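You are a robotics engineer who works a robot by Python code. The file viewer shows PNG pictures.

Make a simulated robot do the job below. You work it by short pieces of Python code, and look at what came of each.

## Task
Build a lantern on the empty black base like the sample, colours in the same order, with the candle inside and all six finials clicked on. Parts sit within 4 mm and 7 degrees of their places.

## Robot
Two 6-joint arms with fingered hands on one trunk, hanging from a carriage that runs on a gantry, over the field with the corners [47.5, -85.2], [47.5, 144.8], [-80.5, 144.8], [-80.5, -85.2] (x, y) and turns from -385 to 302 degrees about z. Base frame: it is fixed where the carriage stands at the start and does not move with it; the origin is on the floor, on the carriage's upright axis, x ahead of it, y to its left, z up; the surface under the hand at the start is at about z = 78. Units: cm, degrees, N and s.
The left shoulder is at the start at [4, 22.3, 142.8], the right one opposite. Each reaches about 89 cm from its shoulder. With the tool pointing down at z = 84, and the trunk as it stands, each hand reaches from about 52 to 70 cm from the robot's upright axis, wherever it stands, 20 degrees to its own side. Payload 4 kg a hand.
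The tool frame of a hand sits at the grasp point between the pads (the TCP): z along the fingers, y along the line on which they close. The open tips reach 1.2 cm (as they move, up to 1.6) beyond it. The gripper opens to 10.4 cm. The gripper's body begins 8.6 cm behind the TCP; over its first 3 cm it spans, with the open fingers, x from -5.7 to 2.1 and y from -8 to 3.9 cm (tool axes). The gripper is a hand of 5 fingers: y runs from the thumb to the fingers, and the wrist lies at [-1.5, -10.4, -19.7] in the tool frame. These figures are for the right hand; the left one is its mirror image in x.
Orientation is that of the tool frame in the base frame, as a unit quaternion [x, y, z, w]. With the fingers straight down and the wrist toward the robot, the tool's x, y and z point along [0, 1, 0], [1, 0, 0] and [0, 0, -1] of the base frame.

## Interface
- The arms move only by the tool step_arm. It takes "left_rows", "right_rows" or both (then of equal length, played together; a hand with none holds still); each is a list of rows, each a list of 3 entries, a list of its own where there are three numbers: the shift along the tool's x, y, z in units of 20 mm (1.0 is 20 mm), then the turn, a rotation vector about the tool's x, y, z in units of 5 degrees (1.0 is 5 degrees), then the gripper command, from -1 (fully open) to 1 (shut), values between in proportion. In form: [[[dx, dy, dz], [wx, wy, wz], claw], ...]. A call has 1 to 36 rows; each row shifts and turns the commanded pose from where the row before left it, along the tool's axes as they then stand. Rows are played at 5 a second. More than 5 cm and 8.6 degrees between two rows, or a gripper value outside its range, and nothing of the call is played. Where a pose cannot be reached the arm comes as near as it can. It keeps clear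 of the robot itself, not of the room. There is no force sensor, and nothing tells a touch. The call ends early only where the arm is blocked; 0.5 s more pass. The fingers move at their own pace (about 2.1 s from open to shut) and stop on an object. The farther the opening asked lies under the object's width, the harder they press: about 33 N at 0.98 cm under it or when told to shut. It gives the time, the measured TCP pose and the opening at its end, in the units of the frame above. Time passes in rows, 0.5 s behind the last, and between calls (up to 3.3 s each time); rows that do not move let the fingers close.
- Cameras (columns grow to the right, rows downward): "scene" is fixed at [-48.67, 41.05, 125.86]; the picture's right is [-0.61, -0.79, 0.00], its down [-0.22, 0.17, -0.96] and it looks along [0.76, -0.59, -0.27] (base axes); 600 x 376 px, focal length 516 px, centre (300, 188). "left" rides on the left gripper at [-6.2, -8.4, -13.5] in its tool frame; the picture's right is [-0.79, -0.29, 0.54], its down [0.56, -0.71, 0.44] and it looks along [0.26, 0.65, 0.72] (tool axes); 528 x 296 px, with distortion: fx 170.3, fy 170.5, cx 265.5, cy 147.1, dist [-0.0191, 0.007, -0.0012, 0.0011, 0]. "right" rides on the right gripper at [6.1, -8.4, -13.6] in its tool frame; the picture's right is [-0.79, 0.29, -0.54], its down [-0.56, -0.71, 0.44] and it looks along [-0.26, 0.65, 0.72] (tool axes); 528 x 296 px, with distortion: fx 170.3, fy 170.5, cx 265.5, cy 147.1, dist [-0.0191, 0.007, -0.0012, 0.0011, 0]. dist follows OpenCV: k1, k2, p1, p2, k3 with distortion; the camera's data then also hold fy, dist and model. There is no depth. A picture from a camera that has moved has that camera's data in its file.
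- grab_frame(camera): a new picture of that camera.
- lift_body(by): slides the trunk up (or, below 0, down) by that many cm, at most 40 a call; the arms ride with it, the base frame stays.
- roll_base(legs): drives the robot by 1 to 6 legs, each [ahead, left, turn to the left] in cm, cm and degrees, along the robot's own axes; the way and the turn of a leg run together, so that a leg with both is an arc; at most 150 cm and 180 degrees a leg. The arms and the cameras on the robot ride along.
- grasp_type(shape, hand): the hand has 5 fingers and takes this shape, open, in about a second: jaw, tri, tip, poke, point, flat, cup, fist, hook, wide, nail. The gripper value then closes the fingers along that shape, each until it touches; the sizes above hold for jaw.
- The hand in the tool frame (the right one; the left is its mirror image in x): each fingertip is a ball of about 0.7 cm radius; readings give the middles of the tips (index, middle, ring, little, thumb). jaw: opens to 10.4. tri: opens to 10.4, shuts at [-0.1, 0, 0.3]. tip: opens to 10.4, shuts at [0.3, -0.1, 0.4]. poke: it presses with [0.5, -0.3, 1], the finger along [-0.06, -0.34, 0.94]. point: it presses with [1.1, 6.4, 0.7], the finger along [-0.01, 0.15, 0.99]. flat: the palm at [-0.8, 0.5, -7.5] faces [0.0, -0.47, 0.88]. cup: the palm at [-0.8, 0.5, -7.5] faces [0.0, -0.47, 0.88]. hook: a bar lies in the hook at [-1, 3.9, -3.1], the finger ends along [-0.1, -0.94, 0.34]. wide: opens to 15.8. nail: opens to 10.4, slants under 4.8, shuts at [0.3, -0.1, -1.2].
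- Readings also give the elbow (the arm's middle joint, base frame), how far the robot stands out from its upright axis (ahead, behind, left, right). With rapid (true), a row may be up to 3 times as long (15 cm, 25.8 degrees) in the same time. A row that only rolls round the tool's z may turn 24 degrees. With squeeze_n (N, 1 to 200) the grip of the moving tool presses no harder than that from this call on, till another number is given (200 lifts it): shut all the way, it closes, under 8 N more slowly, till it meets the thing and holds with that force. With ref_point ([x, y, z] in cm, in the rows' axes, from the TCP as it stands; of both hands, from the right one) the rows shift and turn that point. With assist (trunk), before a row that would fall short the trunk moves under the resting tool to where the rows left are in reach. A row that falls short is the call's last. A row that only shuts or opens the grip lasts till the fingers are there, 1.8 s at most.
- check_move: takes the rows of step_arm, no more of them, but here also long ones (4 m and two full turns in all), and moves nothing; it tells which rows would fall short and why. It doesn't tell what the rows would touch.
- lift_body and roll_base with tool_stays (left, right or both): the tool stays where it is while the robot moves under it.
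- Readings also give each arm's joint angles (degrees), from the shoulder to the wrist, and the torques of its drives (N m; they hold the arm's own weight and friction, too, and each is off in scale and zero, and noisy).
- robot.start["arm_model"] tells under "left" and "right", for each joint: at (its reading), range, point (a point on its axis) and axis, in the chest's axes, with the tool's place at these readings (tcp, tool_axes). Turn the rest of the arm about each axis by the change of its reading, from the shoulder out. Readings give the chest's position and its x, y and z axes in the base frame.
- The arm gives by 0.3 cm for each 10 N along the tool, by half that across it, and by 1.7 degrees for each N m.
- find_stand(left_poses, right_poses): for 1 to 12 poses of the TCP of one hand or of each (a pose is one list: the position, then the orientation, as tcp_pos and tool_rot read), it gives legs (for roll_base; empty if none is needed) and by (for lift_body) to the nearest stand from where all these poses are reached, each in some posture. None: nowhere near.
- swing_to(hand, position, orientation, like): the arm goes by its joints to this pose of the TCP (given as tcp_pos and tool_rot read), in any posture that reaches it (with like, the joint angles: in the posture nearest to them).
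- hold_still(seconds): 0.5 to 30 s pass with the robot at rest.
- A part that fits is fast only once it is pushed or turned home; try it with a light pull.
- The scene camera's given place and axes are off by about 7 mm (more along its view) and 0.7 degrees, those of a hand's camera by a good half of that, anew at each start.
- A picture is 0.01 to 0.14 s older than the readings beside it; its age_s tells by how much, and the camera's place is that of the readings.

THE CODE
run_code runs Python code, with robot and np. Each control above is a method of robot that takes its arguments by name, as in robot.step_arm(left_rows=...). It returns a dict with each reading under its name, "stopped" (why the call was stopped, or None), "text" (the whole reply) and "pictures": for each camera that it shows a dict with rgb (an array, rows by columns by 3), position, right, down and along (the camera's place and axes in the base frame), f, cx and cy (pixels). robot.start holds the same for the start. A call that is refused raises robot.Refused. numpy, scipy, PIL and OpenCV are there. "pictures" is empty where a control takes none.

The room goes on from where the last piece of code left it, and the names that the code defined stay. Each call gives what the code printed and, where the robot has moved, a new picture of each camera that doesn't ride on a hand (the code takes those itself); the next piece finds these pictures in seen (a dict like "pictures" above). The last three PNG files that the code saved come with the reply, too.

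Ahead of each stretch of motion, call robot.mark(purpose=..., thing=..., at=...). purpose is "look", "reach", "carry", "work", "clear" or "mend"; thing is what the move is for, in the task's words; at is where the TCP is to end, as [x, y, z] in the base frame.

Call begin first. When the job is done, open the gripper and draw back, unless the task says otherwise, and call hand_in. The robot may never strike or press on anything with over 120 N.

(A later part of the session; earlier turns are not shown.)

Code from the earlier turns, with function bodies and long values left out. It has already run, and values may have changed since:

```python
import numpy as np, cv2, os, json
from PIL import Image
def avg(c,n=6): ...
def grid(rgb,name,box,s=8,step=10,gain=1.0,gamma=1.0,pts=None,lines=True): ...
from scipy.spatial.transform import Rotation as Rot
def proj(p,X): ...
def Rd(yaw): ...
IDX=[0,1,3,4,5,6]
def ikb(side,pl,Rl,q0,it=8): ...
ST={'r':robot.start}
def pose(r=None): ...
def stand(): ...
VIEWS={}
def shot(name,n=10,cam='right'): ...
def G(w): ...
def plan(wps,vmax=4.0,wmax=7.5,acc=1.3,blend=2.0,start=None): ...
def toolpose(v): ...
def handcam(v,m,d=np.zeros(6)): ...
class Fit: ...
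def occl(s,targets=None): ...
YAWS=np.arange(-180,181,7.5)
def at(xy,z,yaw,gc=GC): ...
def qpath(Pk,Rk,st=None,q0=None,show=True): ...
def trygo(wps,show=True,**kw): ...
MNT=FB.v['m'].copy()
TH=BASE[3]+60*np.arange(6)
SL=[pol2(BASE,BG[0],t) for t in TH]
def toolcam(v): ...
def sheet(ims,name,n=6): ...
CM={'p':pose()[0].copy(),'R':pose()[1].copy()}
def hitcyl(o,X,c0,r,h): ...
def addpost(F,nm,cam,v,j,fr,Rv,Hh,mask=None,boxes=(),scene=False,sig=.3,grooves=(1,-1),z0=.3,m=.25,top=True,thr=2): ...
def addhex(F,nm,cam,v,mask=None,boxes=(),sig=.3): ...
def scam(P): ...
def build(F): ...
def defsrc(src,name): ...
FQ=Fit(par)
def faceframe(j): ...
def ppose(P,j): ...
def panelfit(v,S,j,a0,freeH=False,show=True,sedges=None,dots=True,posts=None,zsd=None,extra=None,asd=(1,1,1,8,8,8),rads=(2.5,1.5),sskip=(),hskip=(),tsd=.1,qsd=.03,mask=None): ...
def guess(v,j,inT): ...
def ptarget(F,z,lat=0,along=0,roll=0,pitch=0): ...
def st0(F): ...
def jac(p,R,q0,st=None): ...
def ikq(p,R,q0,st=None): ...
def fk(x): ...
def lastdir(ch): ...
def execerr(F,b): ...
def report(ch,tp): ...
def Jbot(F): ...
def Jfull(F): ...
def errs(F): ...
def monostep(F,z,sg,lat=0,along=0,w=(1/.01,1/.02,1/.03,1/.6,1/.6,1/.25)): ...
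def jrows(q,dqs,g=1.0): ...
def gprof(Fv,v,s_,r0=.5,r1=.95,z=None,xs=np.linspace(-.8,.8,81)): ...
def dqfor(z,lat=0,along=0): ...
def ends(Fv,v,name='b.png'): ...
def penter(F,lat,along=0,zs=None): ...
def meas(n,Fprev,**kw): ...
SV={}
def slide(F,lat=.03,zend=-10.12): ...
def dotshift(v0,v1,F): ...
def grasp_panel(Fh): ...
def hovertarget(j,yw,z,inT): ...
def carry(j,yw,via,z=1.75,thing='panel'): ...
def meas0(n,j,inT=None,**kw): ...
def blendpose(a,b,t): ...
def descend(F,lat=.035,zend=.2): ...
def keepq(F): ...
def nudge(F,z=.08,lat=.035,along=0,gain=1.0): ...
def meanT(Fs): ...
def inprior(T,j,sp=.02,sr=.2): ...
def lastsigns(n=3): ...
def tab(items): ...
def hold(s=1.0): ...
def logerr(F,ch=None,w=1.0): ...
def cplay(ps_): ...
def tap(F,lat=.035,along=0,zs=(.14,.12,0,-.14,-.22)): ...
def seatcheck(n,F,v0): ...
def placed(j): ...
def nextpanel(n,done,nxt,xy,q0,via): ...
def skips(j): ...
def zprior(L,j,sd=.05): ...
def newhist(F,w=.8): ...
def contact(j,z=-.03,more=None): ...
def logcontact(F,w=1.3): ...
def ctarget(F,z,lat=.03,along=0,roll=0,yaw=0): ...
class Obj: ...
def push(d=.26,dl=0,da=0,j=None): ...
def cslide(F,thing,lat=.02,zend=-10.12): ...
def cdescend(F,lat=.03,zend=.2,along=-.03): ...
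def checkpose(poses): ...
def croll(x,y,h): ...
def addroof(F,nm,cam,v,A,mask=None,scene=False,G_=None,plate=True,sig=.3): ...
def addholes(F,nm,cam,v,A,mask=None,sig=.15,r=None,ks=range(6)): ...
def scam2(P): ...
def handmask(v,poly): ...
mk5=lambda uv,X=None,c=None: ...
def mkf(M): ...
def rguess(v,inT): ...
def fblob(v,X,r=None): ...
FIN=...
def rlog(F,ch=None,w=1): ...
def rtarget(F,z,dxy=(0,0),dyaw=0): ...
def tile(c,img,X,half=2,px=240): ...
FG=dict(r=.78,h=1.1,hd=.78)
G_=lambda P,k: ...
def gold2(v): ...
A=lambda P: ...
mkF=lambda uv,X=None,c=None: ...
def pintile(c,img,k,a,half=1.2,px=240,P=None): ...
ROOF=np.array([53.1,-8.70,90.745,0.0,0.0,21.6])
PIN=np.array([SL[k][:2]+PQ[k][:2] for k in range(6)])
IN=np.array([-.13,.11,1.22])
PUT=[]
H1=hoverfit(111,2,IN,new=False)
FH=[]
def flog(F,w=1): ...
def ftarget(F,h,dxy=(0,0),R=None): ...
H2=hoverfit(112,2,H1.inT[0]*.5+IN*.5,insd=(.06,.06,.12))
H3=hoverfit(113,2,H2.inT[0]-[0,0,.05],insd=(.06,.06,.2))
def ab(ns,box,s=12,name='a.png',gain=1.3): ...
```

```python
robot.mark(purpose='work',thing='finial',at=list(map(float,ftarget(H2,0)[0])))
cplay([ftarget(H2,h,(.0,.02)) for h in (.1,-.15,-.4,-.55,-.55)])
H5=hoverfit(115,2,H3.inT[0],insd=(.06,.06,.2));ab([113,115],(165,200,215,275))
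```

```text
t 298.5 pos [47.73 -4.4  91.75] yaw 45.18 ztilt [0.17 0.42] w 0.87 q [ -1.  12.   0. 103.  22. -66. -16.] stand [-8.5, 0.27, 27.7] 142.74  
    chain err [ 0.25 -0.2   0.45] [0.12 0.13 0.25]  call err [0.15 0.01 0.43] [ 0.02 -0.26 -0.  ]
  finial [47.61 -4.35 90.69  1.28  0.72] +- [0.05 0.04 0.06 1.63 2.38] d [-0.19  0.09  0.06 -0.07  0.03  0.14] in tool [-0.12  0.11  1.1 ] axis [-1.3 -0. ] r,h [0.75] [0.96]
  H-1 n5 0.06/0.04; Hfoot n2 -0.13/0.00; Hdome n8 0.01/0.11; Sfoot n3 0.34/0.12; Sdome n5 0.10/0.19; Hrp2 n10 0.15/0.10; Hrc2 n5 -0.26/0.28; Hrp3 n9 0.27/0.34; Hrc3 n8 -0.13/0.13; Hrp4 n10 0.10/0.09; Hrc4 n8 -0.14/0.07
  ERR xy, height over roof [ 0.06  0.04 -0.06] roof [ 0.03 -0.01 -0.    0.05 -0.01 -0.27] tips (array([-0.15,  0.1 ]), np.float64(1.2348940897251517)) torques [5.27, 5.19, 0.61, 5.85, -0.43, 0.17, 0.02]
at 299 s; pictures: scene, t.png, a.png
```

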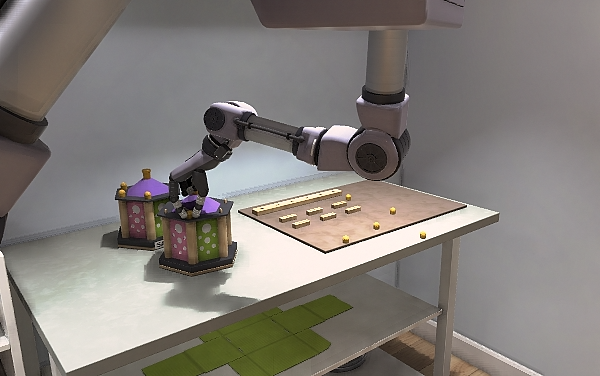

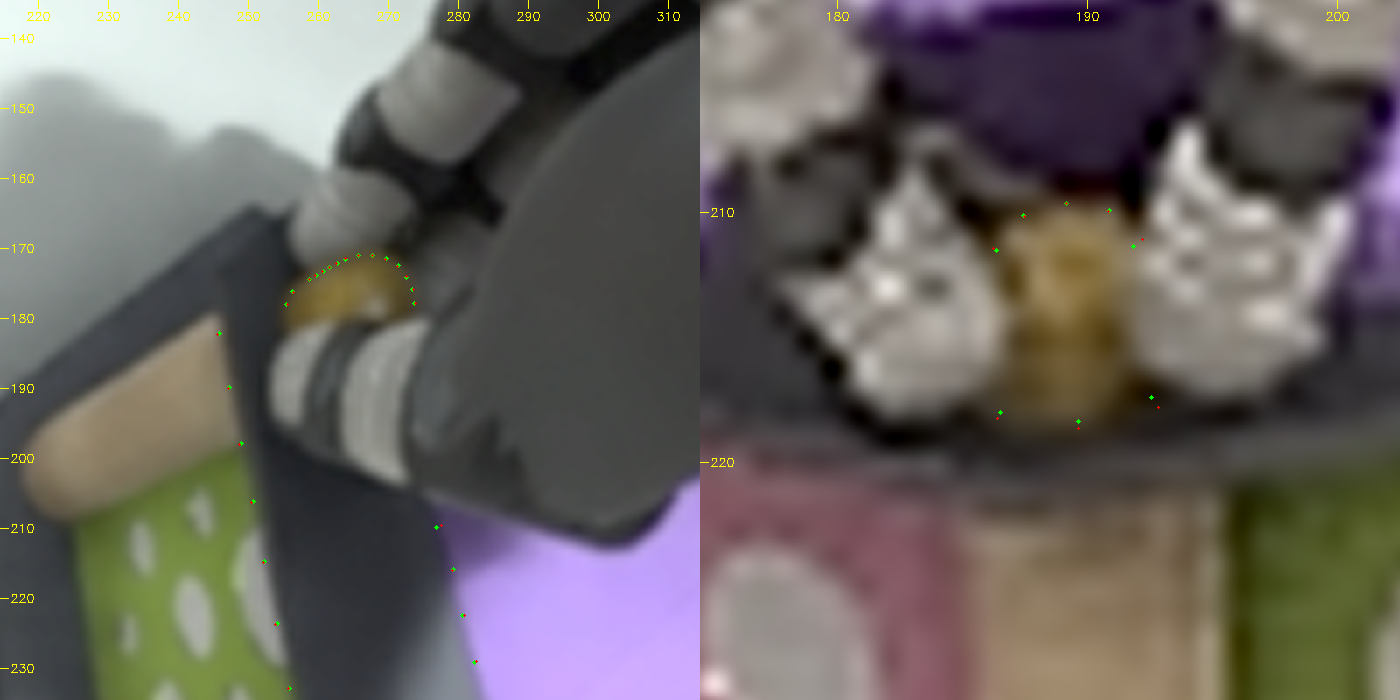

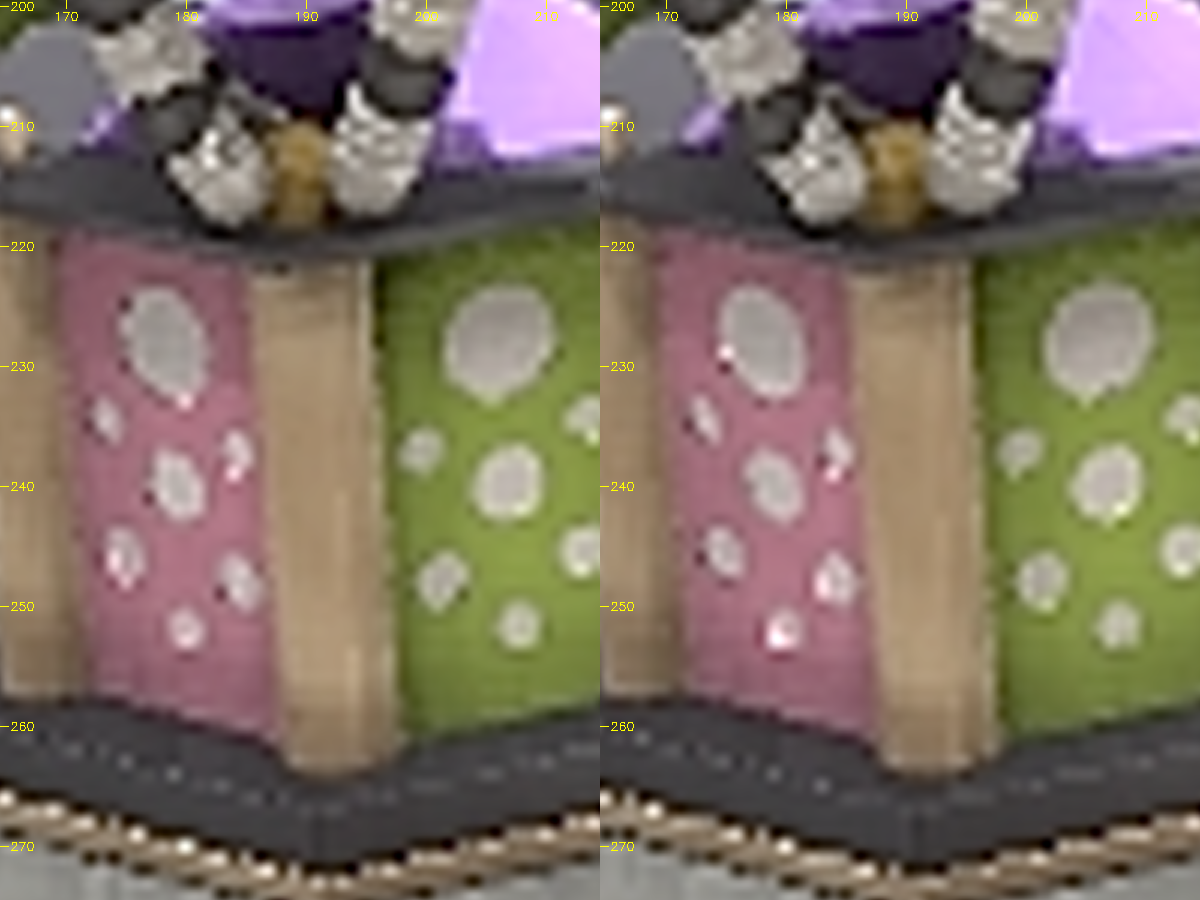

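```python
PUT.append(2)
stands=[(x,y,h,z) for z in (122.8,129,136) for x in (-12,-8,-4,0,4,8) for y in (-24,-18,-12,-6,0) for h in (10,16,22,28,34)]
pts=[(*SL[j][:2],92.0) for j in range(6)]+[(*SL[j][:2],96) for j in range(6)]+[(*X[:2],X[2]+.4) for X in FIN.values()]+[(*X[:2],86) for X in FIN.values()]
TB=table2('right',stands,pts)
TP=np.minimum(TB[:,:6],TB[:,6:12]);TF=np.minimum(TB[:,12:18],TB[:,18:24])
res=[]
for i,s in enumerate(stands):
    dev=[]
    for j in (0,1,3,4,5):
        dv=np.abs((YAWS-(TH[j]+90)+90)%180-90);ok=TP[i,j]>=8;dev.append(dv[ok].min() if ok.any() else 99)
    fo=''.join(k for n,k in enumerate(FIN) if k!='A' and (TF[i,n]>=10).sum()>=3)
    res.append((s,np.round(dev),fo,round(float(occl(s)),1)))
good=[r for r in res if max(r[1])<=35]
good.sort(key=lambda r:(-len(r[2]),-r[3]))
for r in good[:30]: print(r)
```

```text
((-8, -6, 28, 136), array([ 0., 23.,  0.,  0.,  0.]), 'BDE', 5.1)
((-8, 0, 22, 136), array([ 0., 23.,  7.,  0.,  0.]), 'CD', 10.5)
((-12, 0, 22, 136), array([0., 8., 0., 0., 0.]), 'BC', 8.6)
((-12, 0, 28, 136), array([0., 0., 0., 0., 0.]), 'BC', 6.9)
((-4, -6, 34, 136), array([0., 8., 0., 0., 0.]), 'BC', 4.9)
((-8, -12, 34, 136), array([ 0., 23.,  0.,  0.,  0.]), 'BC', 1.6)
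((-12, -18, 34, 136), array([15., 30.,  0.,  0.,  0.]), 'BC', 0.9)
((0, 0, 28, 136), array([ 0., 23.,  0.,  0.,  0.]), 'B', 12.5)
((-4, 0, 22, 136), array([ 7., 30.,  0.,  0.,  0.]), 'B', 12.3)
((-4, 0, 28, 136), array([0., 8., 0., 0., 0.]), 'B', 10.6)
((-8, 0, 34, 136), array([0., 0., 0., 0., 0.]), 'B', 6.8)
((0, -6, 34, 136), array([ 0., 30.,  0.,  0.,  0.]), 'B', 6.7)
((-8, 0, 22, 129), array([ 0., 23., 15.,  0.,  0.]), 'D', 6.2)
((-12, 0, 34, 136), array([0., 0., 0., 0., 0.]), 'B', 5.0)
((-12, -6, 28, 136), array([0., 0., 0., 0., 0.]), 'D', 3.3)
((-8, -12, 34, 122.8), array([22., 30.,  7., 23.,  0.]), 'F', 3.1)
((-8, -6, 34, 136), array([0., 0., 0., 0., 0.]), 'B', 3.1)
((-12, -6, 34, 136), array([0., 0., 0., 0., 0.]), 'B', 1.4)
((0, 0, 34, 136), array([0., 0., 0., 0., 0.]), '', 10.6)
((-8, 0, 28, 136), array([0., 0., 0., 0., 0.]), '', 8.8)
((-4, 0, 34, 136), array([0., 0., 0., 0., 0.]), '', 8.7)
((-4, 0, 28, 129), array([15.,  8.,  0.,  0.,  0.]), '', 6.4)
((-12, -12, 34, 122.8), array([15.,  8.,  7.,  8.,  0.]), '', 5.0)
((-8, 0, 28, 129), array([8., 0., 0., 0., 0.]), '', 4.6)
((-4, 0, 34, 129), array([ 0.,  0.,  0.,  7., 22.]), '', 4.5)
((-12, 0, 22, 129), array([ 0.,  8., 15.,  0.,  0.]), '', 4.4)
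((0, -6, 34, 129), array([ 0., 30.,  0.,  0.,  0.]), '', 2.8)
((-12, -12, 34, 129), array([0., 0., 0., 0., 0.]), '', 2.7)
((-12, 0, 28, 129), array([0., 0., 0., 0., 0.]), '', 2.7)
((-8, 0, 22, 122.8), array([15., 23., 15.,  8.,  0.]), '', 2.4)
at 299 s; pictures: none, as the robot has not moved
```

```python
RY=np.arange(-120,121,7.5)   # tool yaw relative to the heading
pref=np.array([52,-30,-48.]);q=np.array(ST['r']['right_joint angles'],float)[None];QR={}
i0=list(RY).index(15);q0,_=ikb('right',pref[None],Rd(15)[None],q,30)
for rg_ in (range(i0,len(RY)),range(i0,-1,-1)):
    q=q0
    for i in rg_: q,m=ikb('right',pref[None],Rd(RY[i])[None],q,10);QR[i]=q[0].copy()
QRa=np.array([QR[i] for i in range(len(RY))])
def table3(stands,points,steps=10):
    S=np.array(stands,float);Pn=np.array(points,float);Rc=Rot.from_euler('z',S[:,2:3],degrees=True).as_matrix()
    pl=np.einsum('sji,spj->spi',Rc,Pn[None]-S[:,None,[0,1,3]]).reshape(-1,1,3);N=len(pl);ny=len(RY)
    PL=np.repeat(pl,ny,1).reshape(-1,3);RL=np.tile(np.array([Rd(y) for y in RY]),(N,1,1));q=np.tile(QRa,(N,1))
    for t in np.linspace(0,1,steps+1)[1:]: q,m=ikb2('right',pref+(PL-pref)*t,RL,q,2 if t<1 else 6)
    return m.reshape(len(S),len(Pn),ny),q.reshape(len(S),len(Pn),ny,7)
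def rng3(m,h,mm=8):
    ok=m>=mm;s='';i=0
    while i<len(ok):
        if ok[i]:
            j=i
            while j+1<len(ok) and ok[j+1]: j+=1
            s+='[%d,%d]'%(RY[i]+h,RY[j]+h);i=j
        i+=1
    return s or '-'
pts=[(*SL[j][:2],93) for j in range(6)]+[(*X[:2],X[2]+.4) for X in FIN.values()]
for s in [stand(),(-8.5,.3,27.7,133),(-8.5,.3,27.7,125),(-8.5,.3,5,142.8),(-8.5,.3,-5,142.8),(-8,-6,28,136),(-4,-8,28,136)]:
    m,q=table3([s],pts);m=m[0]
    print(np.round(s,1),'occl %.1f'%occl(s));print('   ',['j%d %s'%(j,rng3(m[j],s[2])) for j in range(6)]);print('   ',['%s %s'%(k,rng3(m[6+n],s[2])) for n,k in enumerate(FIN)])
```

```text
[ -8.5   0.3  27.7 142.7] occl 12.9
    ['j0 [-84,102]', 'j1 [-92,140]', 'j2 [-24,125]', 'j3 [-84,125]', 'j4 [-92,125]', 'j5 [-92,110]']
    ['A [-2,147]', 'B [-92,-9][35,147]', 'C [-92,-32][12,27]', 'D -', 'E [-92,-47][5,12]', 'F -']
[ -8.5   0.3  27.7 133. ] occl 7.2
    ['j0 [-77,117]', 'j1 [-32,110]', 'j2 [-9,110]', 'j3 [-54,117]', 'j4 [-62,117]', 'j5 [-69,110]']
    ['A [12,132]', 'B [-92,-24][80,147]', 'C [-92,-62][27,35][50,80]', 'D [-92,-39]', 'E [50,80]', 'F -']
[ -8.5   0.3  27.7 125. ] occl 2.2
    ['j0 [-54,95]', 'j1 [-24,95]', 'j2 [-9,102]', 'j3 [-24,117]', 'j4 [-24,110]', 'j5 [-47,102]']
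    ['A [20,125]', 'B [-92,-92]', 'C [102,140]', 'D [5,5]', 'E -', 'F -']
[ -8.5   0.3   5.  142.8] occl 18.1
    ['j0 [50,57]', 'j1 -', 'j2 -', 'j3 [42,125]', 'j4 [5,102]', 'j5 [12,65]']
    ['A [80,117]', 'B [-115,80]', 'C [-100,20]', 'D -', 'E [-115,35]', 'F -']
[ -8.5   0.3  -5.  142.8] occl 19.2
    ['j0 -', 'j1 -', 'j2 -', 'j3 -', 'j4 [55,77]', 'j5 -']
    ['A -', 'B [-110,62]', 'C [-72,10]', 'D -', 'E [-117,25]', 'F -']
[ -8  -6  28 136] occl 5.1
    ['j0 [-92,125]', 'j1 [13,118]', 'j2 [20,110]', 'j3 [-9,118]', 'j4 [-69,118]', 'j5 [-84,118]']
    ['A [43,133]', 'B [-92,13][58,148]', 'C [-92,-17][50,148]', 'D [-92,-32][5,13]', 'E [-92,-84][50,58][73,148]', 'F -']
[ -4  -8  28 136] occl 5.5
    ['j0 [-9,118]', 'j1 [35,110]', 'j2 [43,110]', 'j3 [13,110]', 'j4 [-69,118]', 'j5 [-77,118]']
    ['A [65,133]', 'B [-92,13][73,148]', 'C [-92,-32][43,50][65,148]', 'D [-92,-32][5,20][35,35]', 'E [88,148]', 'F -']
at 299 s; pictures: none, as the robot has not moved
```

```python
def multifin(k,vs,a0,zsd=.3,sn=98,show=True,masks={}):
    par={'a':((*a0,0,0),(.6,.6,zsd,.01,.01)),'ds':(FQ.v['ds'],.012),'e':((0,0),.25),'r':(.76,.02)}
    for n in vs: par['d'+n]=(np.zeros(6),[.07,.07,.07,.12,.12,.12]);VIEWS[n]['T0']=toolpose(VIEWS[n])
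    F=Fit(par);A=lambda P:P['a'];G_=lambda P,k:P['r'][0] if k=='r' else FG[k]
    for rd in (3,2,1.5,1.2):
        F.E=[]
        for n in vs: addfin(F,n+'_',lambda P,n=n:handcam(VIEWS[n],MNT,P['d'+n]),VIEWS[n],A,G_,mask=masks.get(n),n=4)
        addfin(F,'S',scam2,SV[sn],A,G_,n=3,sig=.4)
        F.run((rd,),show=False)
    print(k,F.v['a'][:3].round(2),F.sd['a'][:3].round(2),F.v['e'].round(2),F.v['r'].round(2),'rms',np.concatenate(F.d).std().round(2),len(np.concatenate(F.d)));return F
MF={}
MF['F']=multifin('F',['R2','R3','R26','R27','R39','R99','R100'],(63.15,-65.1,78.8))
MF['D']=multifin('D',['R4','R99','R102'],(45.1,-65.7,78.8))
MF['B']=multifin('B',['R0'],(37.7,-40.7,78.8))
MF['C']=multifin('C',[],(39.6,-53.5,78.8),zsd=.03)
MF['E']=multifin('E',[],(28.6,-59,78.07),zsd=.03)
```

```text
F [ 62.92 -65.29  78.99] [0.03 0.03 0.04] [-0.08 -0.11] [0.72] rms 0.34 142
D [ 45.06 -65.81  79.01] [0.05 0.05 0.08] [ 0.01 -0.09] [0.72] rms 0.29 70
B [ 37.73 -40.69  78.83] [0.08 0.07 0.09] [ 0.15 -0.01] [0.74] rms 0.3 34
C [ 39.86 -53.73  78.8 ] [0.18 0.19 0.03] [ 0.   -0.02] [0.74] rms 0.4 16
E [ 28.87 -59.31  78.07] [0.15 0.18 0.03] [ 0.   -0.03] [0.74] rms 0.21 16
at 299 s; pictures: none, as the robot has not moved
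```

```python
ZM=78.92;FIN.update(B=(37.7,-40.66,ZM),C=(39.62,-53.5,ZM),D=(45.08,-65.8,ZM),E=(28.87,-59.3,78.07),F=(62.94,-65.3,ZM))
GF=np.array([-.08,.08,0])
m,q=table3([stand()],[(*FIN['B'][:2],80.2)]);print([(int(RY[i]+27.7),int(m[0,0,i]),q[0,0,i,IDX].round(0).astype(int).tolist()) for i in range(len(RY)) if 35<RY[i]+27.7<100])
p,R=pose();B_=np.array(FIN['B'][:2]);yb=62
w=[(p+[0,0,3.6],R,G(3.0),2.0),(*at((42.5,-22),94.5,52),G(3.8)),(*at(B_,87,yb,GF),G(4.2)),(*at(B_,82.6,yb,GF),G(4.2),2.5),(*at(B_,ZM+1.45,yb,GF),G(4.0),1.0)]
rows,Pk,Rk=plan(w);print(len(rows));qpath(Pk,Rk,show='all');print(robot.check_move(right_rows=rows)['text'][:200])
```

```text
[(35, 7, [-37, 54, 81, 101, -16, -54]), (42, 14, [-35, 55, 77, 114, -23, -71]), (50, 22, [-32, 55, 73, 117, -30, -82]), (57, 29, [-29, 55, 69, 118, -38, -89]), (65, 30, [-25, 54, 66, 116, -45, -95]), (72, 31, [-21, 53, 62, 113, -52, -101]), (80, 32, [-17, 52, 59, 109, -59, -106]), (87, 33, [-13, 51, 56, 105, -66, -112]), (95, 30, [-9, 50, 52, 100, -72, -117])]
19
[[ 48  -4  92  45  -1  12 103  22 -66 -16  35]
 [ 48  -4  92  45  -1  12 104  22 -66 -15  35]
 [ 48  -4  94  45   0  13 106  23 -69 -14  36]
 [ 47  -5  95  45  -1  15 109  24 -70 -13  35]
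 [ 47  -8  95  46  -5  21 111  29 -68 -12  33]
 [ 46 -11  95  48 -11  29 114  35 -63 -10  30]
 [ 45 -15  95  49 -18  39 115  41 -55  -7  29]
 [ 43 -19  95  51 -26  49 116  47 -45  -5  28]
 [ 42 -22  94  52 -36  61 115  51 -32  -2  24]
 [ 41 -26  93  54 -44  68 112  57 -20  -5  12]
 [ 41 -29  92  56 -50  75 108  70 -11 -16   3]
 [ 40 -32  90  58 -51  81 101 121 -10 -63   2]
 [ 39 -36  89  59 -49  78  92 140 -19 -86   7]
 [ 38 -39  88  61 -46  75  85 143 -26 -94  10]
 [ 38 -41  86  62 -42  70  80 137 -31 -95  15]
 [ 38 -41  84  62 -37  64  77 127 -35 -92  21]
 [ 38 -41  83  62 -33  60  74 123 -38 -91  25]
 [ 38 -41  82  62 -31  58  72 120 -39 -92  27]
 [ 38 -41  81  62 -28  56  69 118 -41 -92  29]
 [ 38 -41  80  62 -27  55  68 117 -41 -93  30]] min margin 2 at row 11, max joint step 51
every row is in reach
right fingertips at the last pose, as now bent (base frame): [[37.4, -39.6, 79.7], [38.8, -40.4, 79.7], [39.6, -42.5, 86.7], [40.9, -43.4, 87.1], [36.8, -41.9, 79.8]]
at 299 s; pictures: scene
```

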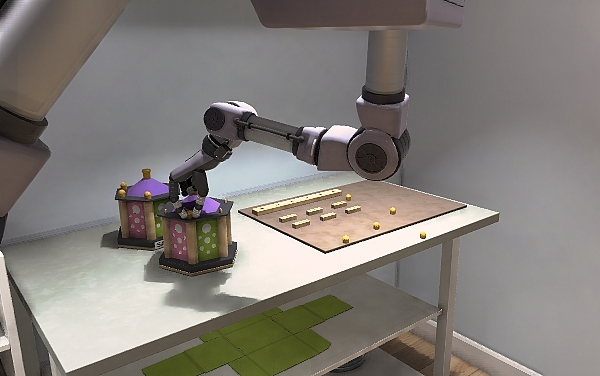

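```python
for k in 'BCE':
    m,q=table3([stand()],[(*FIN[k][:2],FIN[k][2]+1.25)]);print(k,[(int(RY[i]+27.7),int(m[0,0,i]),q[0,0,i,IDX].round(0).astype(int).tolist()) for i in range(0,len(RY),2) if -95<RY[i]+27.7<0])
yb=-40
w=[(p+[0,0,3.6],R,G(3.0),2.0),(*at((45,-15),95,5),G(3.8)),(*at((41,-28),92,-25),G(3.8)),(*at(B_,86,yb,GF),G(4.2)),(*at(B_,82.6,yb,GF),G(4.2),2.5),(*at(B_,ZM+1.45,yb,GF),G(4.0),1.0)]
rows,Pk,Rk=plan(w);print(len(rows));qpath(Pk,Rk,show='all');print(robot.check_move(right_rows=rows)['text'][:200])
```

```text
B [(-92, 32, [-16, 28, 79, -4, -83, 124]), (-77, 41, [-21, 28, 82, -8, -74, 116]), (-62, 39, [-26, 30, 84, -11, -63, 108]), (-47, 35, [-31, 32, 85, -13, -52, 100]), (-32, 31, [-34, 34, 84, -14, -40, 93]), (-17, 18, [-37, 37, 82, -14, -27, 85]), (-2, 6, [-39, 40, 80, -9, -15, 71])]
C [(-92, 40, [-16, 39, 63, 9, -67, 119]), (-77, 43, [-22, 40, 66, 5, -57, 113]), (-62, 38, [-27, 42, 68, 2, -46, 107]), (-47, 25, [-31, 43, 67, -2, -34, 100]), (-32, 12, [-34, 44, 64, -5, -20, 93]), (-17, -1, [-34, 45, 60, -2, -7, 79]), (-2, -2, [-35, 49, 66, 55, -5, 15])]
E [(-92, 29, [-37, 43, 70, 12, -56, 130]), (-77, 24, [-41, 43, 70, 4, -46, 126]), (-62, 21, [-45, 43, 68, -6, -34, 124]), (-47, 11, [-47, 43, 62, -22, -20, 128]), (-32, -50, [-48, 52, 52, -100, -4, 172]), (-17, -50, [-49, 59, 57, -151, -4, 172]), (-2, -50, [-50, 61, 62, -164, -6, 172])]
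21
[[ 48  -4  92  45  -1  12 103  22 -66 -16  35]
 [ 48  -4  92  45  -1  13 104  22 -67 -15  36]
 [ 48  -4  94  45   0  13 107  23 -69 -14  36]
 [ 48  -5  95  43  -1  14 109  22 -70 -11  35]
 [ 47  -6  95  37  -3  15 111  18 -69  -5  33]
 [ 47  -8  95  30  -6  15 112  14 -68   4  32]
 [ 46 -10  95  23  -9  16 114   9 -67  12  30]
 [ 46 -12  95  15 -11  17 114   4 -67  21  30]
 [ 45 -14  95   8 -14  18 115   0 -68  29  29]
 [ 44 -17  95   0 -17  20 115  -3 -67  39  29]
 [ 43 -20  94  -7 -21  24 115  -5 -67  50  29]
 [ 42 -23  93 -15 -25  27 115  -7 -66  61  29]
 [ 41 -27  92 -22 -29  31 114  -8 -67  72  30]
 [ 40 -30  91 -27 -33  35 111  -8 -65  81  33]
 [ 40 -33  89 -32 -36  38 108  -8 -61  89  30]
 [ 39 -37  88 -36 -39  41 104  -8 -58  96  27]
 [ 38 -40  86 -39 -41  42 100  -8 -55 101  25]
 [ 38 -41  84 -40 -39  39  95  -9 -52 100  27]
 [ 38 -41  83 -40 -36  37  91 -11 -50  98  30]
 [ 38 -41  82 -40 -35  35  89 -12 -49  98  31]
 [ 38 -41  81 -40 -33  34  86 -13 -47  97  33]
 [ 38 -41  80 -40 -33  33  85 -13 -47  97  33]] min margin 25 at row 16, max joint step 11
every row is in reach
right fingertips at the last pose, as now bent (base frame): [[38.7, -40.9, 79.7], [37.6, -42.1, 79.7], [35.4, -42.4, 86.7], [34.2, -43.5, 87.1], [36.5, -39.9, 79.8]]
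at 299 s; pictures: scene
```

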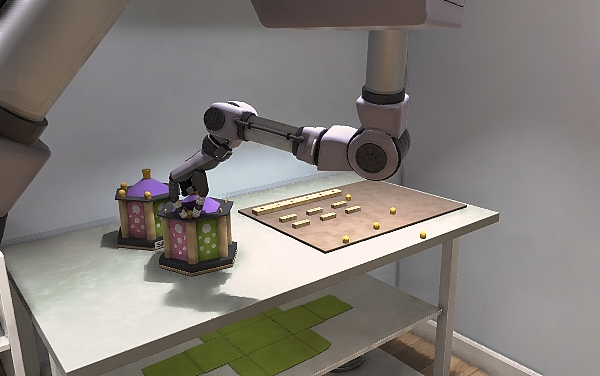

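```python
defsrc('''
def letgo(F,w=2.6):
    c0=(CM['p'].copy(),CM['R'].copy());t=ftarget(F,0)[0];dz=t[2]-c0[0][2]
    play(rows_through([(c0[0]+[0,0,dz],c0[1])],c0,g=G(w))+[Z(G(w))])
''','letgo')
robot.mark(purpose='clear',thing='finial',at=list(map(float,pose()[0]+[0,0,3.6])))
letgo(H2);v=shot('R116',16);SV[116]=avg('scene',10)
p,R=pose();yb=-30
w=[(p+[0,0,3.5],R,G(3.0),2.0),(*at((45,-15),95,10),G(3.8)),(*at((41,-28),92,-18),G(3.8)),(*at(B_,86,yb,GF),G(4.2)),(*at(B_,82.6,yb,GF),G(4.2),2.5),(*at(B_,ZM+1.45,yb,GF),G(4.0),1.0)]
robot.mark(purpose='reach',thing='finial',at=[37.7,-40.66,80.2])
trygo(w)
v=shot('R117',16);S=SV[117]=avg('scene',10);print(ST['r']['right_fingertips'],ST['r']['right_joint torques'])
FB1=finfit(v,(*FIN['B'],0,0),(.3,.3,.04,.01,.01),S,rads=(4,2.5,1.5,1.2))
grid(VIEWS['R116']['rgb'],'a.png',(225,140,305,220),9,gain=1.6,gamma=.75,lines=False);grid(S['rgb'],'b.png',(110,160,240,240),9,gain=1.1,gamma=.8,lines=False)
```

```text
t 299.5 pos [47.48 -4.63 92.05] yaw 45.18 ztilt [0.07 0.47] w 1.29 q [ -1.  12.   0. 104.  22. -66. -16.] stand [-8.5, 0.27, 27.7] 142.72  
    chain err [ 0.   -0.43  0.2 ] [0.17 0.23 0.25]  call err [-0.25 -0.23 -0.25] [0.04 0.11 0.  ]
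 min margin 22 at row 15, max joint step 12
t 304.1 pos [ 37.52 -40.56  80.43] yaw -30.00 ztilt [-0.26 -0.02] w 4.12 q [-35.  35.   0.  85. -14. -38.  92.] stand [-8.5, 0.27, 27.7] 142.73  
    chain err [-0.04 -0.45  0.19] [0.15 0.49 0.25]  call err [-0.15 -0.01  0.06] [-0.02  0.26  0.  ]
   rows 20 err [-0.15 -0.01  0.06] [-0.02  0.26  0.  ]
[[0.79, 2.76, 0.42], [-0.97, 2.76, 0.45], [-2.57, -0.74, -5.64], [-4.23, -0.97, -6.25], [0.03, -2.81, 0.27]] [-1.43, 12.41, 0.66, 5.04, -0.78, 0.18, 0.12]
  finial [ 37.6  -40.54  78.91   0.     0.  ] +- [0.06 0.07 0.04 0.01 0.01] d [ 0.01  0.04 -0.02  0.   -0.    0.  ] in tool [-0.07  0.05  1.47] axis [-0.1 -0.3] r,h [0.75] [0.98]
  H-1 n5 0.05/0.14; H1 n5 0.22/0.10; Hfoot n8 -0.03/0.16; Hdome n12 -0.06/0.08; S-1 n3 -0.22/0.01; Sfoot n3 -0.04/0.22; Sdome n4 0.20/0.35
at 304 s; pictures: scene, t.png, a.png, b.png
```

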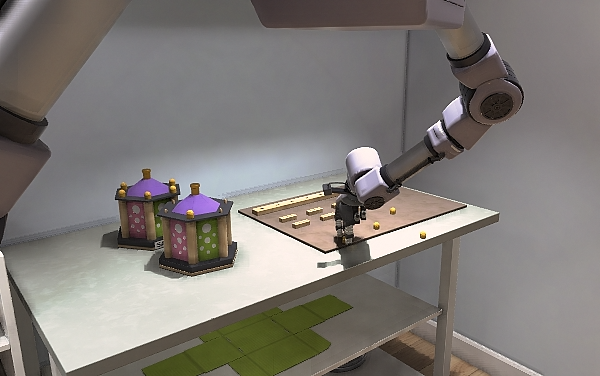

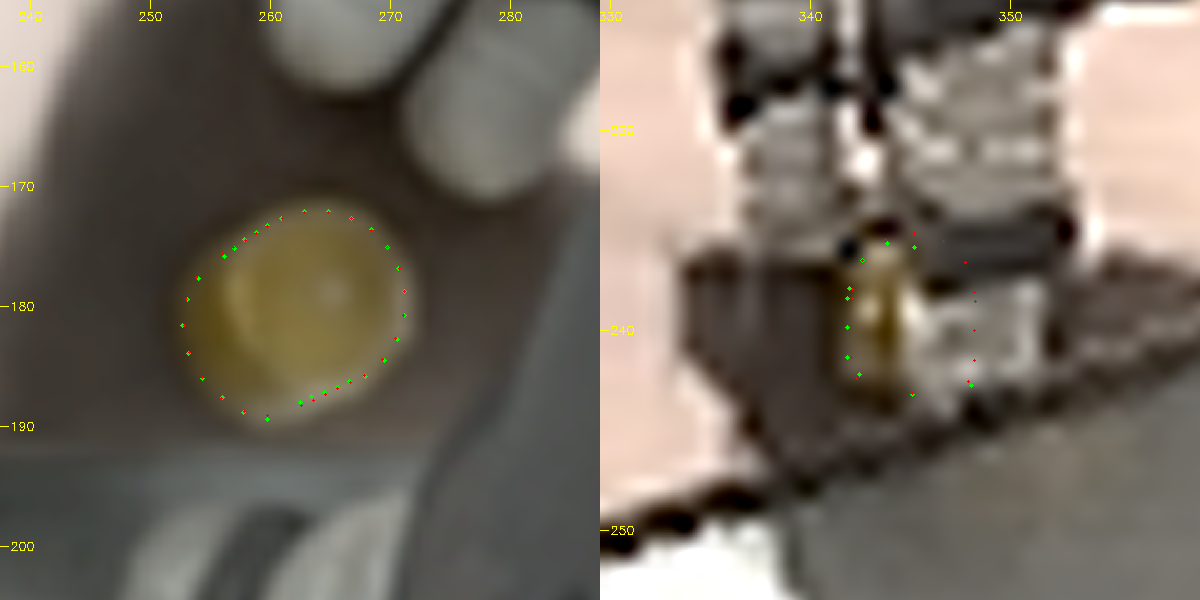

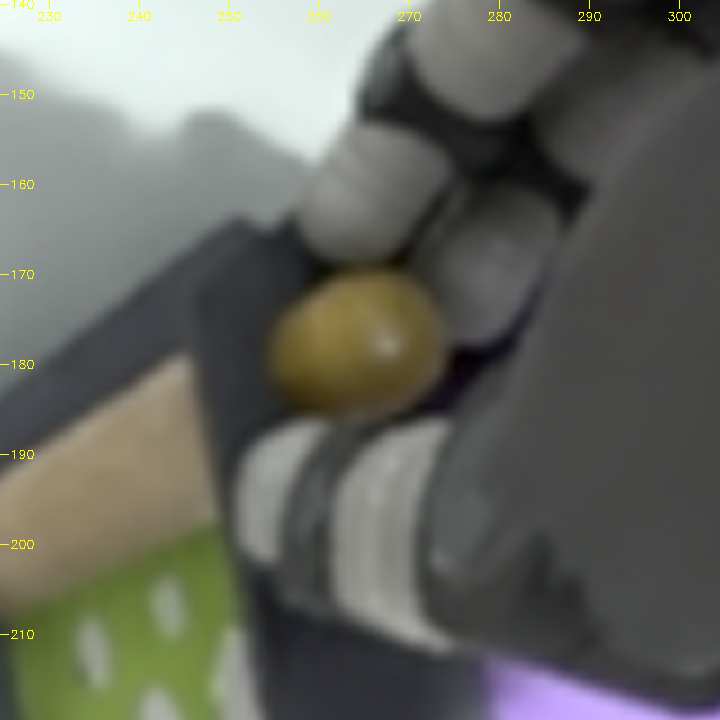

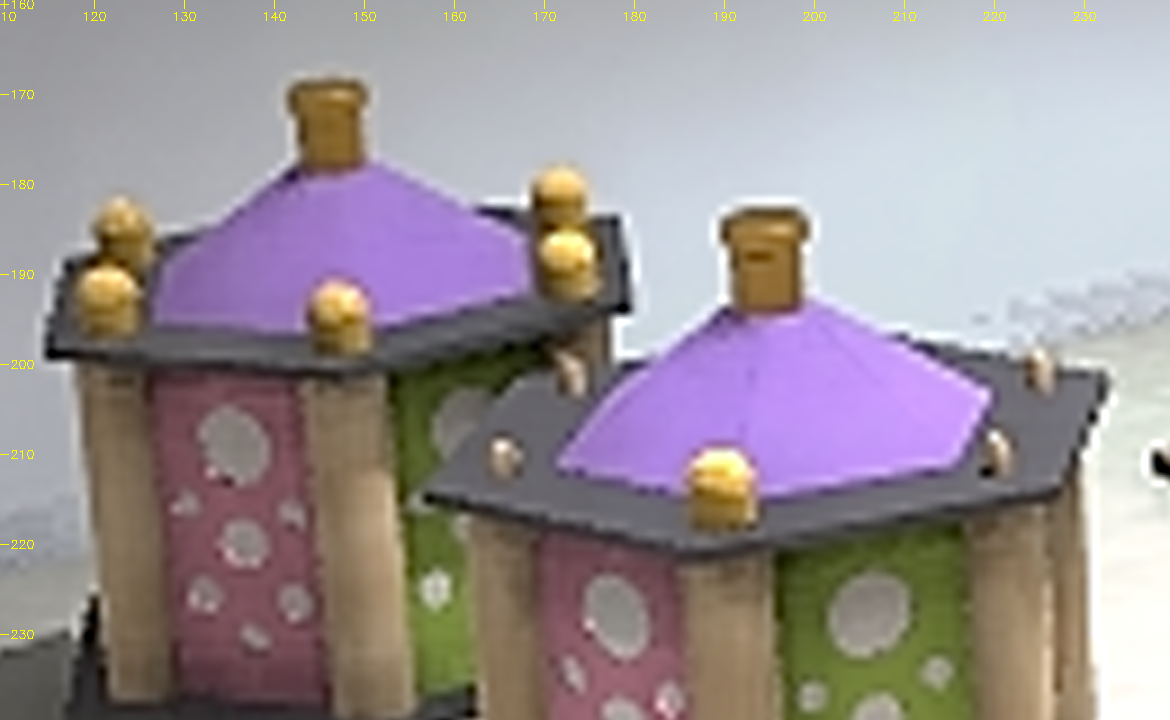

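```python
defsrc('''
def grab(F,n,want=(-.1,.09,1.3),sq=12):
    d=F.inT[0]-want
    r=play([[(d/2).tolist(),[0,0,0],G(2.6)],Z(1.0)],squeeze_n=sq);print('  tips',tipcentre(),r['right_joint torques'])
    v=shot('R%d'%n,16);SV[n]=avg('scene',6)
    return finfit(v,F.v['a'],(.2,.2,.03,1.5,1.5),None,mask=mkF)
''','grab')
FB2=grab(FB1,118)
v=VIEWS['R116'];HM10=handmask(v,[(254,156),(262,138),(278,122),(303,100),(325,92),(400,112),(480,122),(528,112),(528,296),(436,296),(420,262),(375,235),(340,205),(312,214),(305,222),(282,218),(260,212),(247,200),(251,172)]);mk10=mkf(HM10)
R116=rooffit(v,ROOF,(.3,.3,.1,.1,.1,2),mk10,holes=(),rads=(2,1.5,1.2),S=SV[117],skip=('Sp1','Sp2'))
a=R116.v['a'];sheet([pintile(R116.c,v['rgb'],k,a) for k in range(6)]+[pintile(scam(R116.v),SV[117]['rgb'],k,a) for k in range(6)],'a.png',6)
```

```text
t 305.9 pos [ 37.58 -40.34  80.33] yaw -30.00 ztilt [-0.26 -0.02] w 0.81 q [-35.  34.   0.  85. -14. -38.  92.] stand [-8.5, 0.27, 27.7] 142.73  
    chain err [ 0.04 -0.28  0.26] [0.15 0.49 0.25]  call err [0.08 0.17 0.07] [0. 0. 0.]
  tips (array([ 0.  , -0.09]), np.float64(1.2925730885636868)) [-1.72, 12.12, 0.5, 5.09, -0.66, -0.01, 0.1]
  finial [ 37.46 -40.29  78.9    0.31  -1.25] +- [0.08 0.09 0.03 1.45 1.3 ] d [ 0.02 -0.03  0.02 -0.    0.01  0.  ] in tool [ 0.03 -0.17  1.41] axis [-1.  -1.1] r,h [0.77] [0.97]
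  H-1 n5 -0.16/0.13; Hdome n7 0.08/0.20
  a [53.281 -8.763 90.692  0.018  0.01  21.199] +- [0.07 0.04 0.03 0.09 0.09 0.19]
  d [-0.003  0.038 -0.035  0.037  0.05   0.016] +- [0.06 0.04 0.04 0.11 0.11 0.12]
  ds [-0.     0.017 -0.032] +- [0.01 0.01 0.01]
  Rp [8.995] +- [0.01]
  Rc [5.756] +- [0.01]
  th [0.451] +- [0.01]
  Hp2 n9 -0.04/0.09; Hc2 n3 -0.06/0.04; Hp3 n10 0.07/0.18; Hc3 n8 -0.02/0.05; Hp4 n10 0.05/0.07; Hc4 n8 -0.10/0.07; Hp5 n1 -0.09/0.00; Sp0 n10 0.05/0.15; Sc0 n8 0.01/0.06; Sc1 n7 0.02/0.15; Sc2 n8 0.07/0.07; Sp3 n9 -0.14/0.42; Sc3 n8 0.07/0.02; Sp4 n8 0.23/0.08; Sp5 n4 -0.06/0.43
  holes [] []
  roof [53.28 -8.76 90.69  0.02  0.01 21.2 ] in tool [-7.19  1.1   1.28] axis [0.35 0.36]
at 306 s; pictures: scene, t.png, a.png
```

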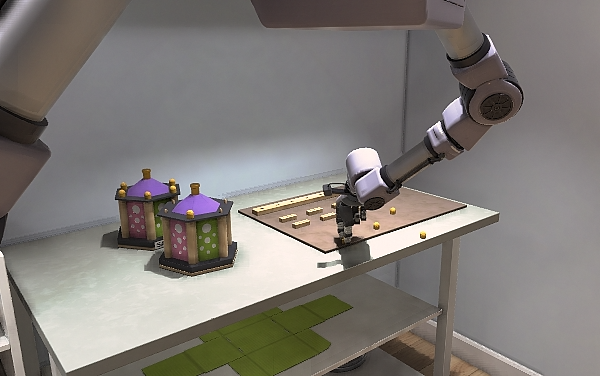

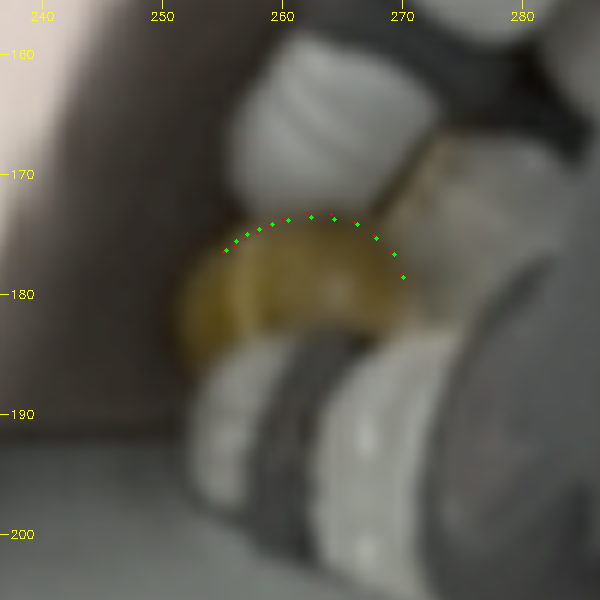

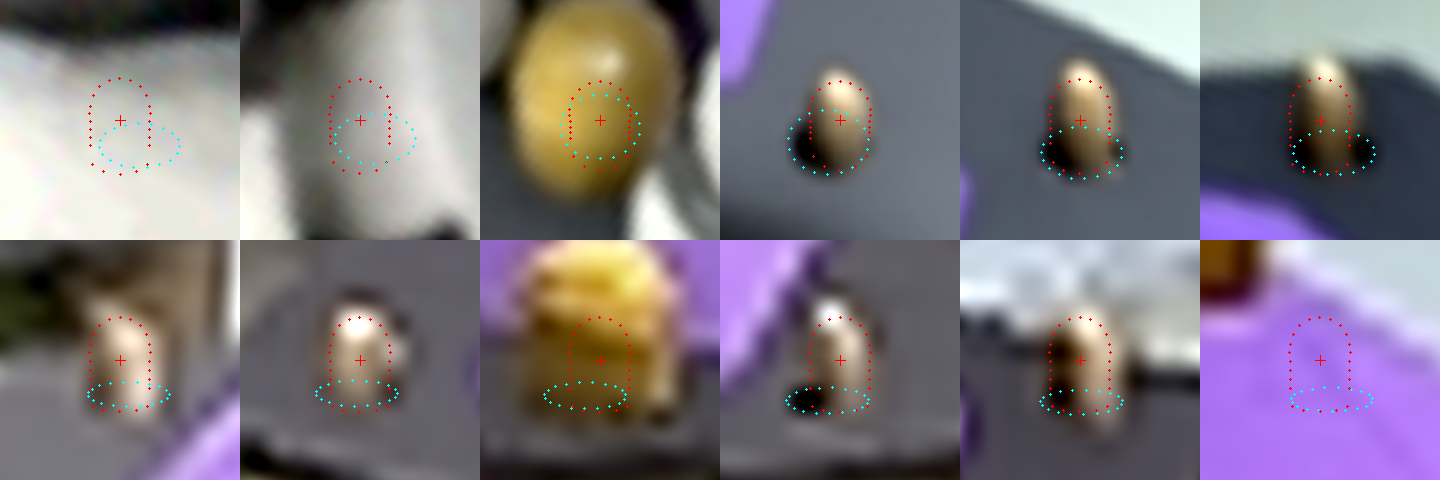

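```python
tc=toolcam(VIEWS['R118'])
for z in (1.3,2,2.5,3,3.5,4,5,6): print(z,proj(tc,np.array([-.05,0,z])).round(1),proj(tc,np.array([.6,.3,z])).round(1))
ROOF=np.array([53.22,-8.75,90.72,0,0,21.25])
p,R=pose();INB=np.array([0,-.1,1.41]);yj=-20
h1=at(PIN[4],97.0,yj,INB*[1,1,0]);h2=at(PIN[4],ROOF[2]+3.4+INB[2],yj,INB*[1,1,0])
w=[(p+[0,0,2.5],R,1.0,2.0),(*at((42,-33),91,-27),1.0),(*at((49,-21),97.5,-22),1.0),(*h1,1.0,2.5),(*h2,1.0,1.0)]
rows,Pk,Rk=plan(w,blend=1.5);print(len(rows));qpath(Pk,Rk,show='all');print(robot.check_move(right_rows=rows)['text'][:30],checkpose([at(PIN[4],91.5,yj)]))
```

```text
1.3 [259.5 182. ] [255.5 176.6]
2 [256.2 183.9] [252.3 178.6]
2.5 [253.9 185.1] [250.1 179.9]
3 [251.7 186.3] [248.  181.2]
3.5 [249.6 187.5] [246.  182.5]
4 [247.6 188.6] [244.  183.7]
5 [243.8 190.7] [240.3 186. ]
6 [240.2 192.7] [236.9 188.1]
15
[[ 38 -40  80 -30 -35  35  85 -14 -39  91  31]
 [ 38 -40  81 -30 -36  36  86 -13 -40  92  30]
 [ 38 -40  83 -30 -38  38  90 -12 -42  93  28]
 [ 38 -39  84 -29 -39  40  95 -10 -46  92  27]
 [ 40 -37  87 -29 -38  41 100  -7 -51  90  28]
 [ 41 -34  89 -28 -36  42 106  -5 -57  87  30]
 [ 43 -32  92 -26 -32  41 109  -3 -63  82  34]
 [ 45 -29  93 -25 -26  37 111  -3 -68  75  33]
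 [ 46 -26  95 -24 -19  32 112  -4 -74  68  32]
 [ 48 -23  96 -23 -13  27 111  -6 -78  62  33]
 [ 49 -21  97 -22  -8  24 110  -7 -80  57  34]
 [ 50 -19  97 -21  -4  20 107 -10 -80  54  35]
 [ 52 -17  97 -20   0  16 104 -12 -80  51  35]
 [ 52 -16  97 -20   1  15 102 -13 -79  51  36]
 [ 52 -16  96 -20   1  14 101 -14 -78  51  37]
 [ 52 -16  96 -20   1  14 100 -14 -77  51  37]] min margin 27 at row 3, max joint step 7
every row is in reach
right fi every row is in reach
at 306 s; pictures: scene
```

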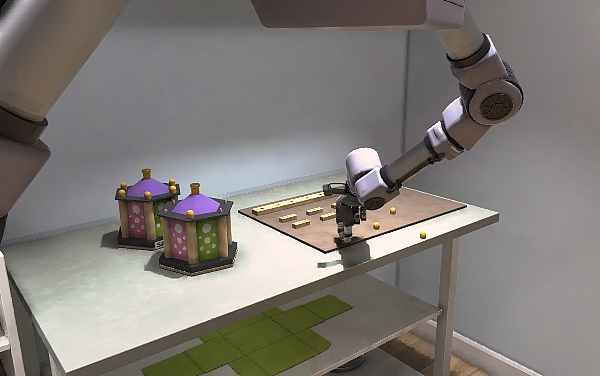

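```python
robot.mark(purpose='carry',thing='finial',at=[float(PIN[4][0]),float(PIN[4][1]),92.1])
w=[(p+[0,0,2.5],R,1.0,2.0),(*at((42,-33),91,-27),1.0),(*at((49,-21),96.8,-22),1.0),(h2[0]+[0,0,.9],h2[1],1.0,2.5),(*h2,1.0,1.0)]
trygo(w,blend=1.5)
mkF2=lambda uv,X=None,c=None:uv[:,1]<181.5
J1=hoverfit(119,4,INB,roofsd=.08,mkH=mkF2)
grid(VIEWS['R119']['rgb'],'a.png',(170,120,330,260),7,gain=1.5,gamma=.75,lines=False)
```

```text
min margin 27 at row 3, max joint step 8
t 309.1 pos [ 52.3  -15.7   95.56] yaw -20.11 ztilt [0.25 0.04] w 0.52 q [  1.  14.   0. 100. -15. -76.  51.] stand [-8.5, 0.27, 27.7] 142.73  
    chain err [ 0.07 -0.28  0.23] [0.19 0.24 0.15]  call err [ 0.01 -0.03  0.03] [ 0.04 -0.25 -0.11]
   rows 14 err [ 0.01 -0.03  0.03] [ 0.04 -0.25 -0.11]
  finial [ 52.17 -15.7   94.06  -0.23  -1.98] +- [0.06 0.06 0.06 2.11 1.96] d [-0.01 -0.02 -0.01 -0.03  0.07  0.  ] in tool [ 0.01 -0.14  1.43] axis [-0.5 -1.8] r,h [0.77] [0.97]
  H-1 n5 -0.07/0.08; Hfoot n2 -0.04/0.22; Hdome n8 0.02/0.14; Sfoot n3 -0.07/0.20; Sdome n2 -0.28/0.30; Hrp0 n10 0.15/0.11; Hrc0 n8 -0.14/0.09; Hrp1 n10 -0.05/0.39; Hrc1 n8 0.04/0.09; Hrp2 n7 -0.02/0.15; Hrc2 n8 -0.12/0.09; Hrp3 n10 0.16/0.05; Hrc3 n8 -0.14/0.18; Hrp4 n7 0.21/0.08; Hrc4 n8 -0.02/0.25; Hrp5 n9 0.09/0.11; Hrc5 n8 -0.34/0.16
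  ERR xy, height over roof [-0.02 -0.07  3.34] roof [ 0.02  0.04  0.01  0.02 -0.05  0.  ] tips (array([-0.04, -0.03]), np.float64(1.1665179661316822)) torques [7.34, 6.74, 0.66, 8.66, -1.14, 0.87, 0.1]
at 309 s; pictures: scene, t.png, a.png
```

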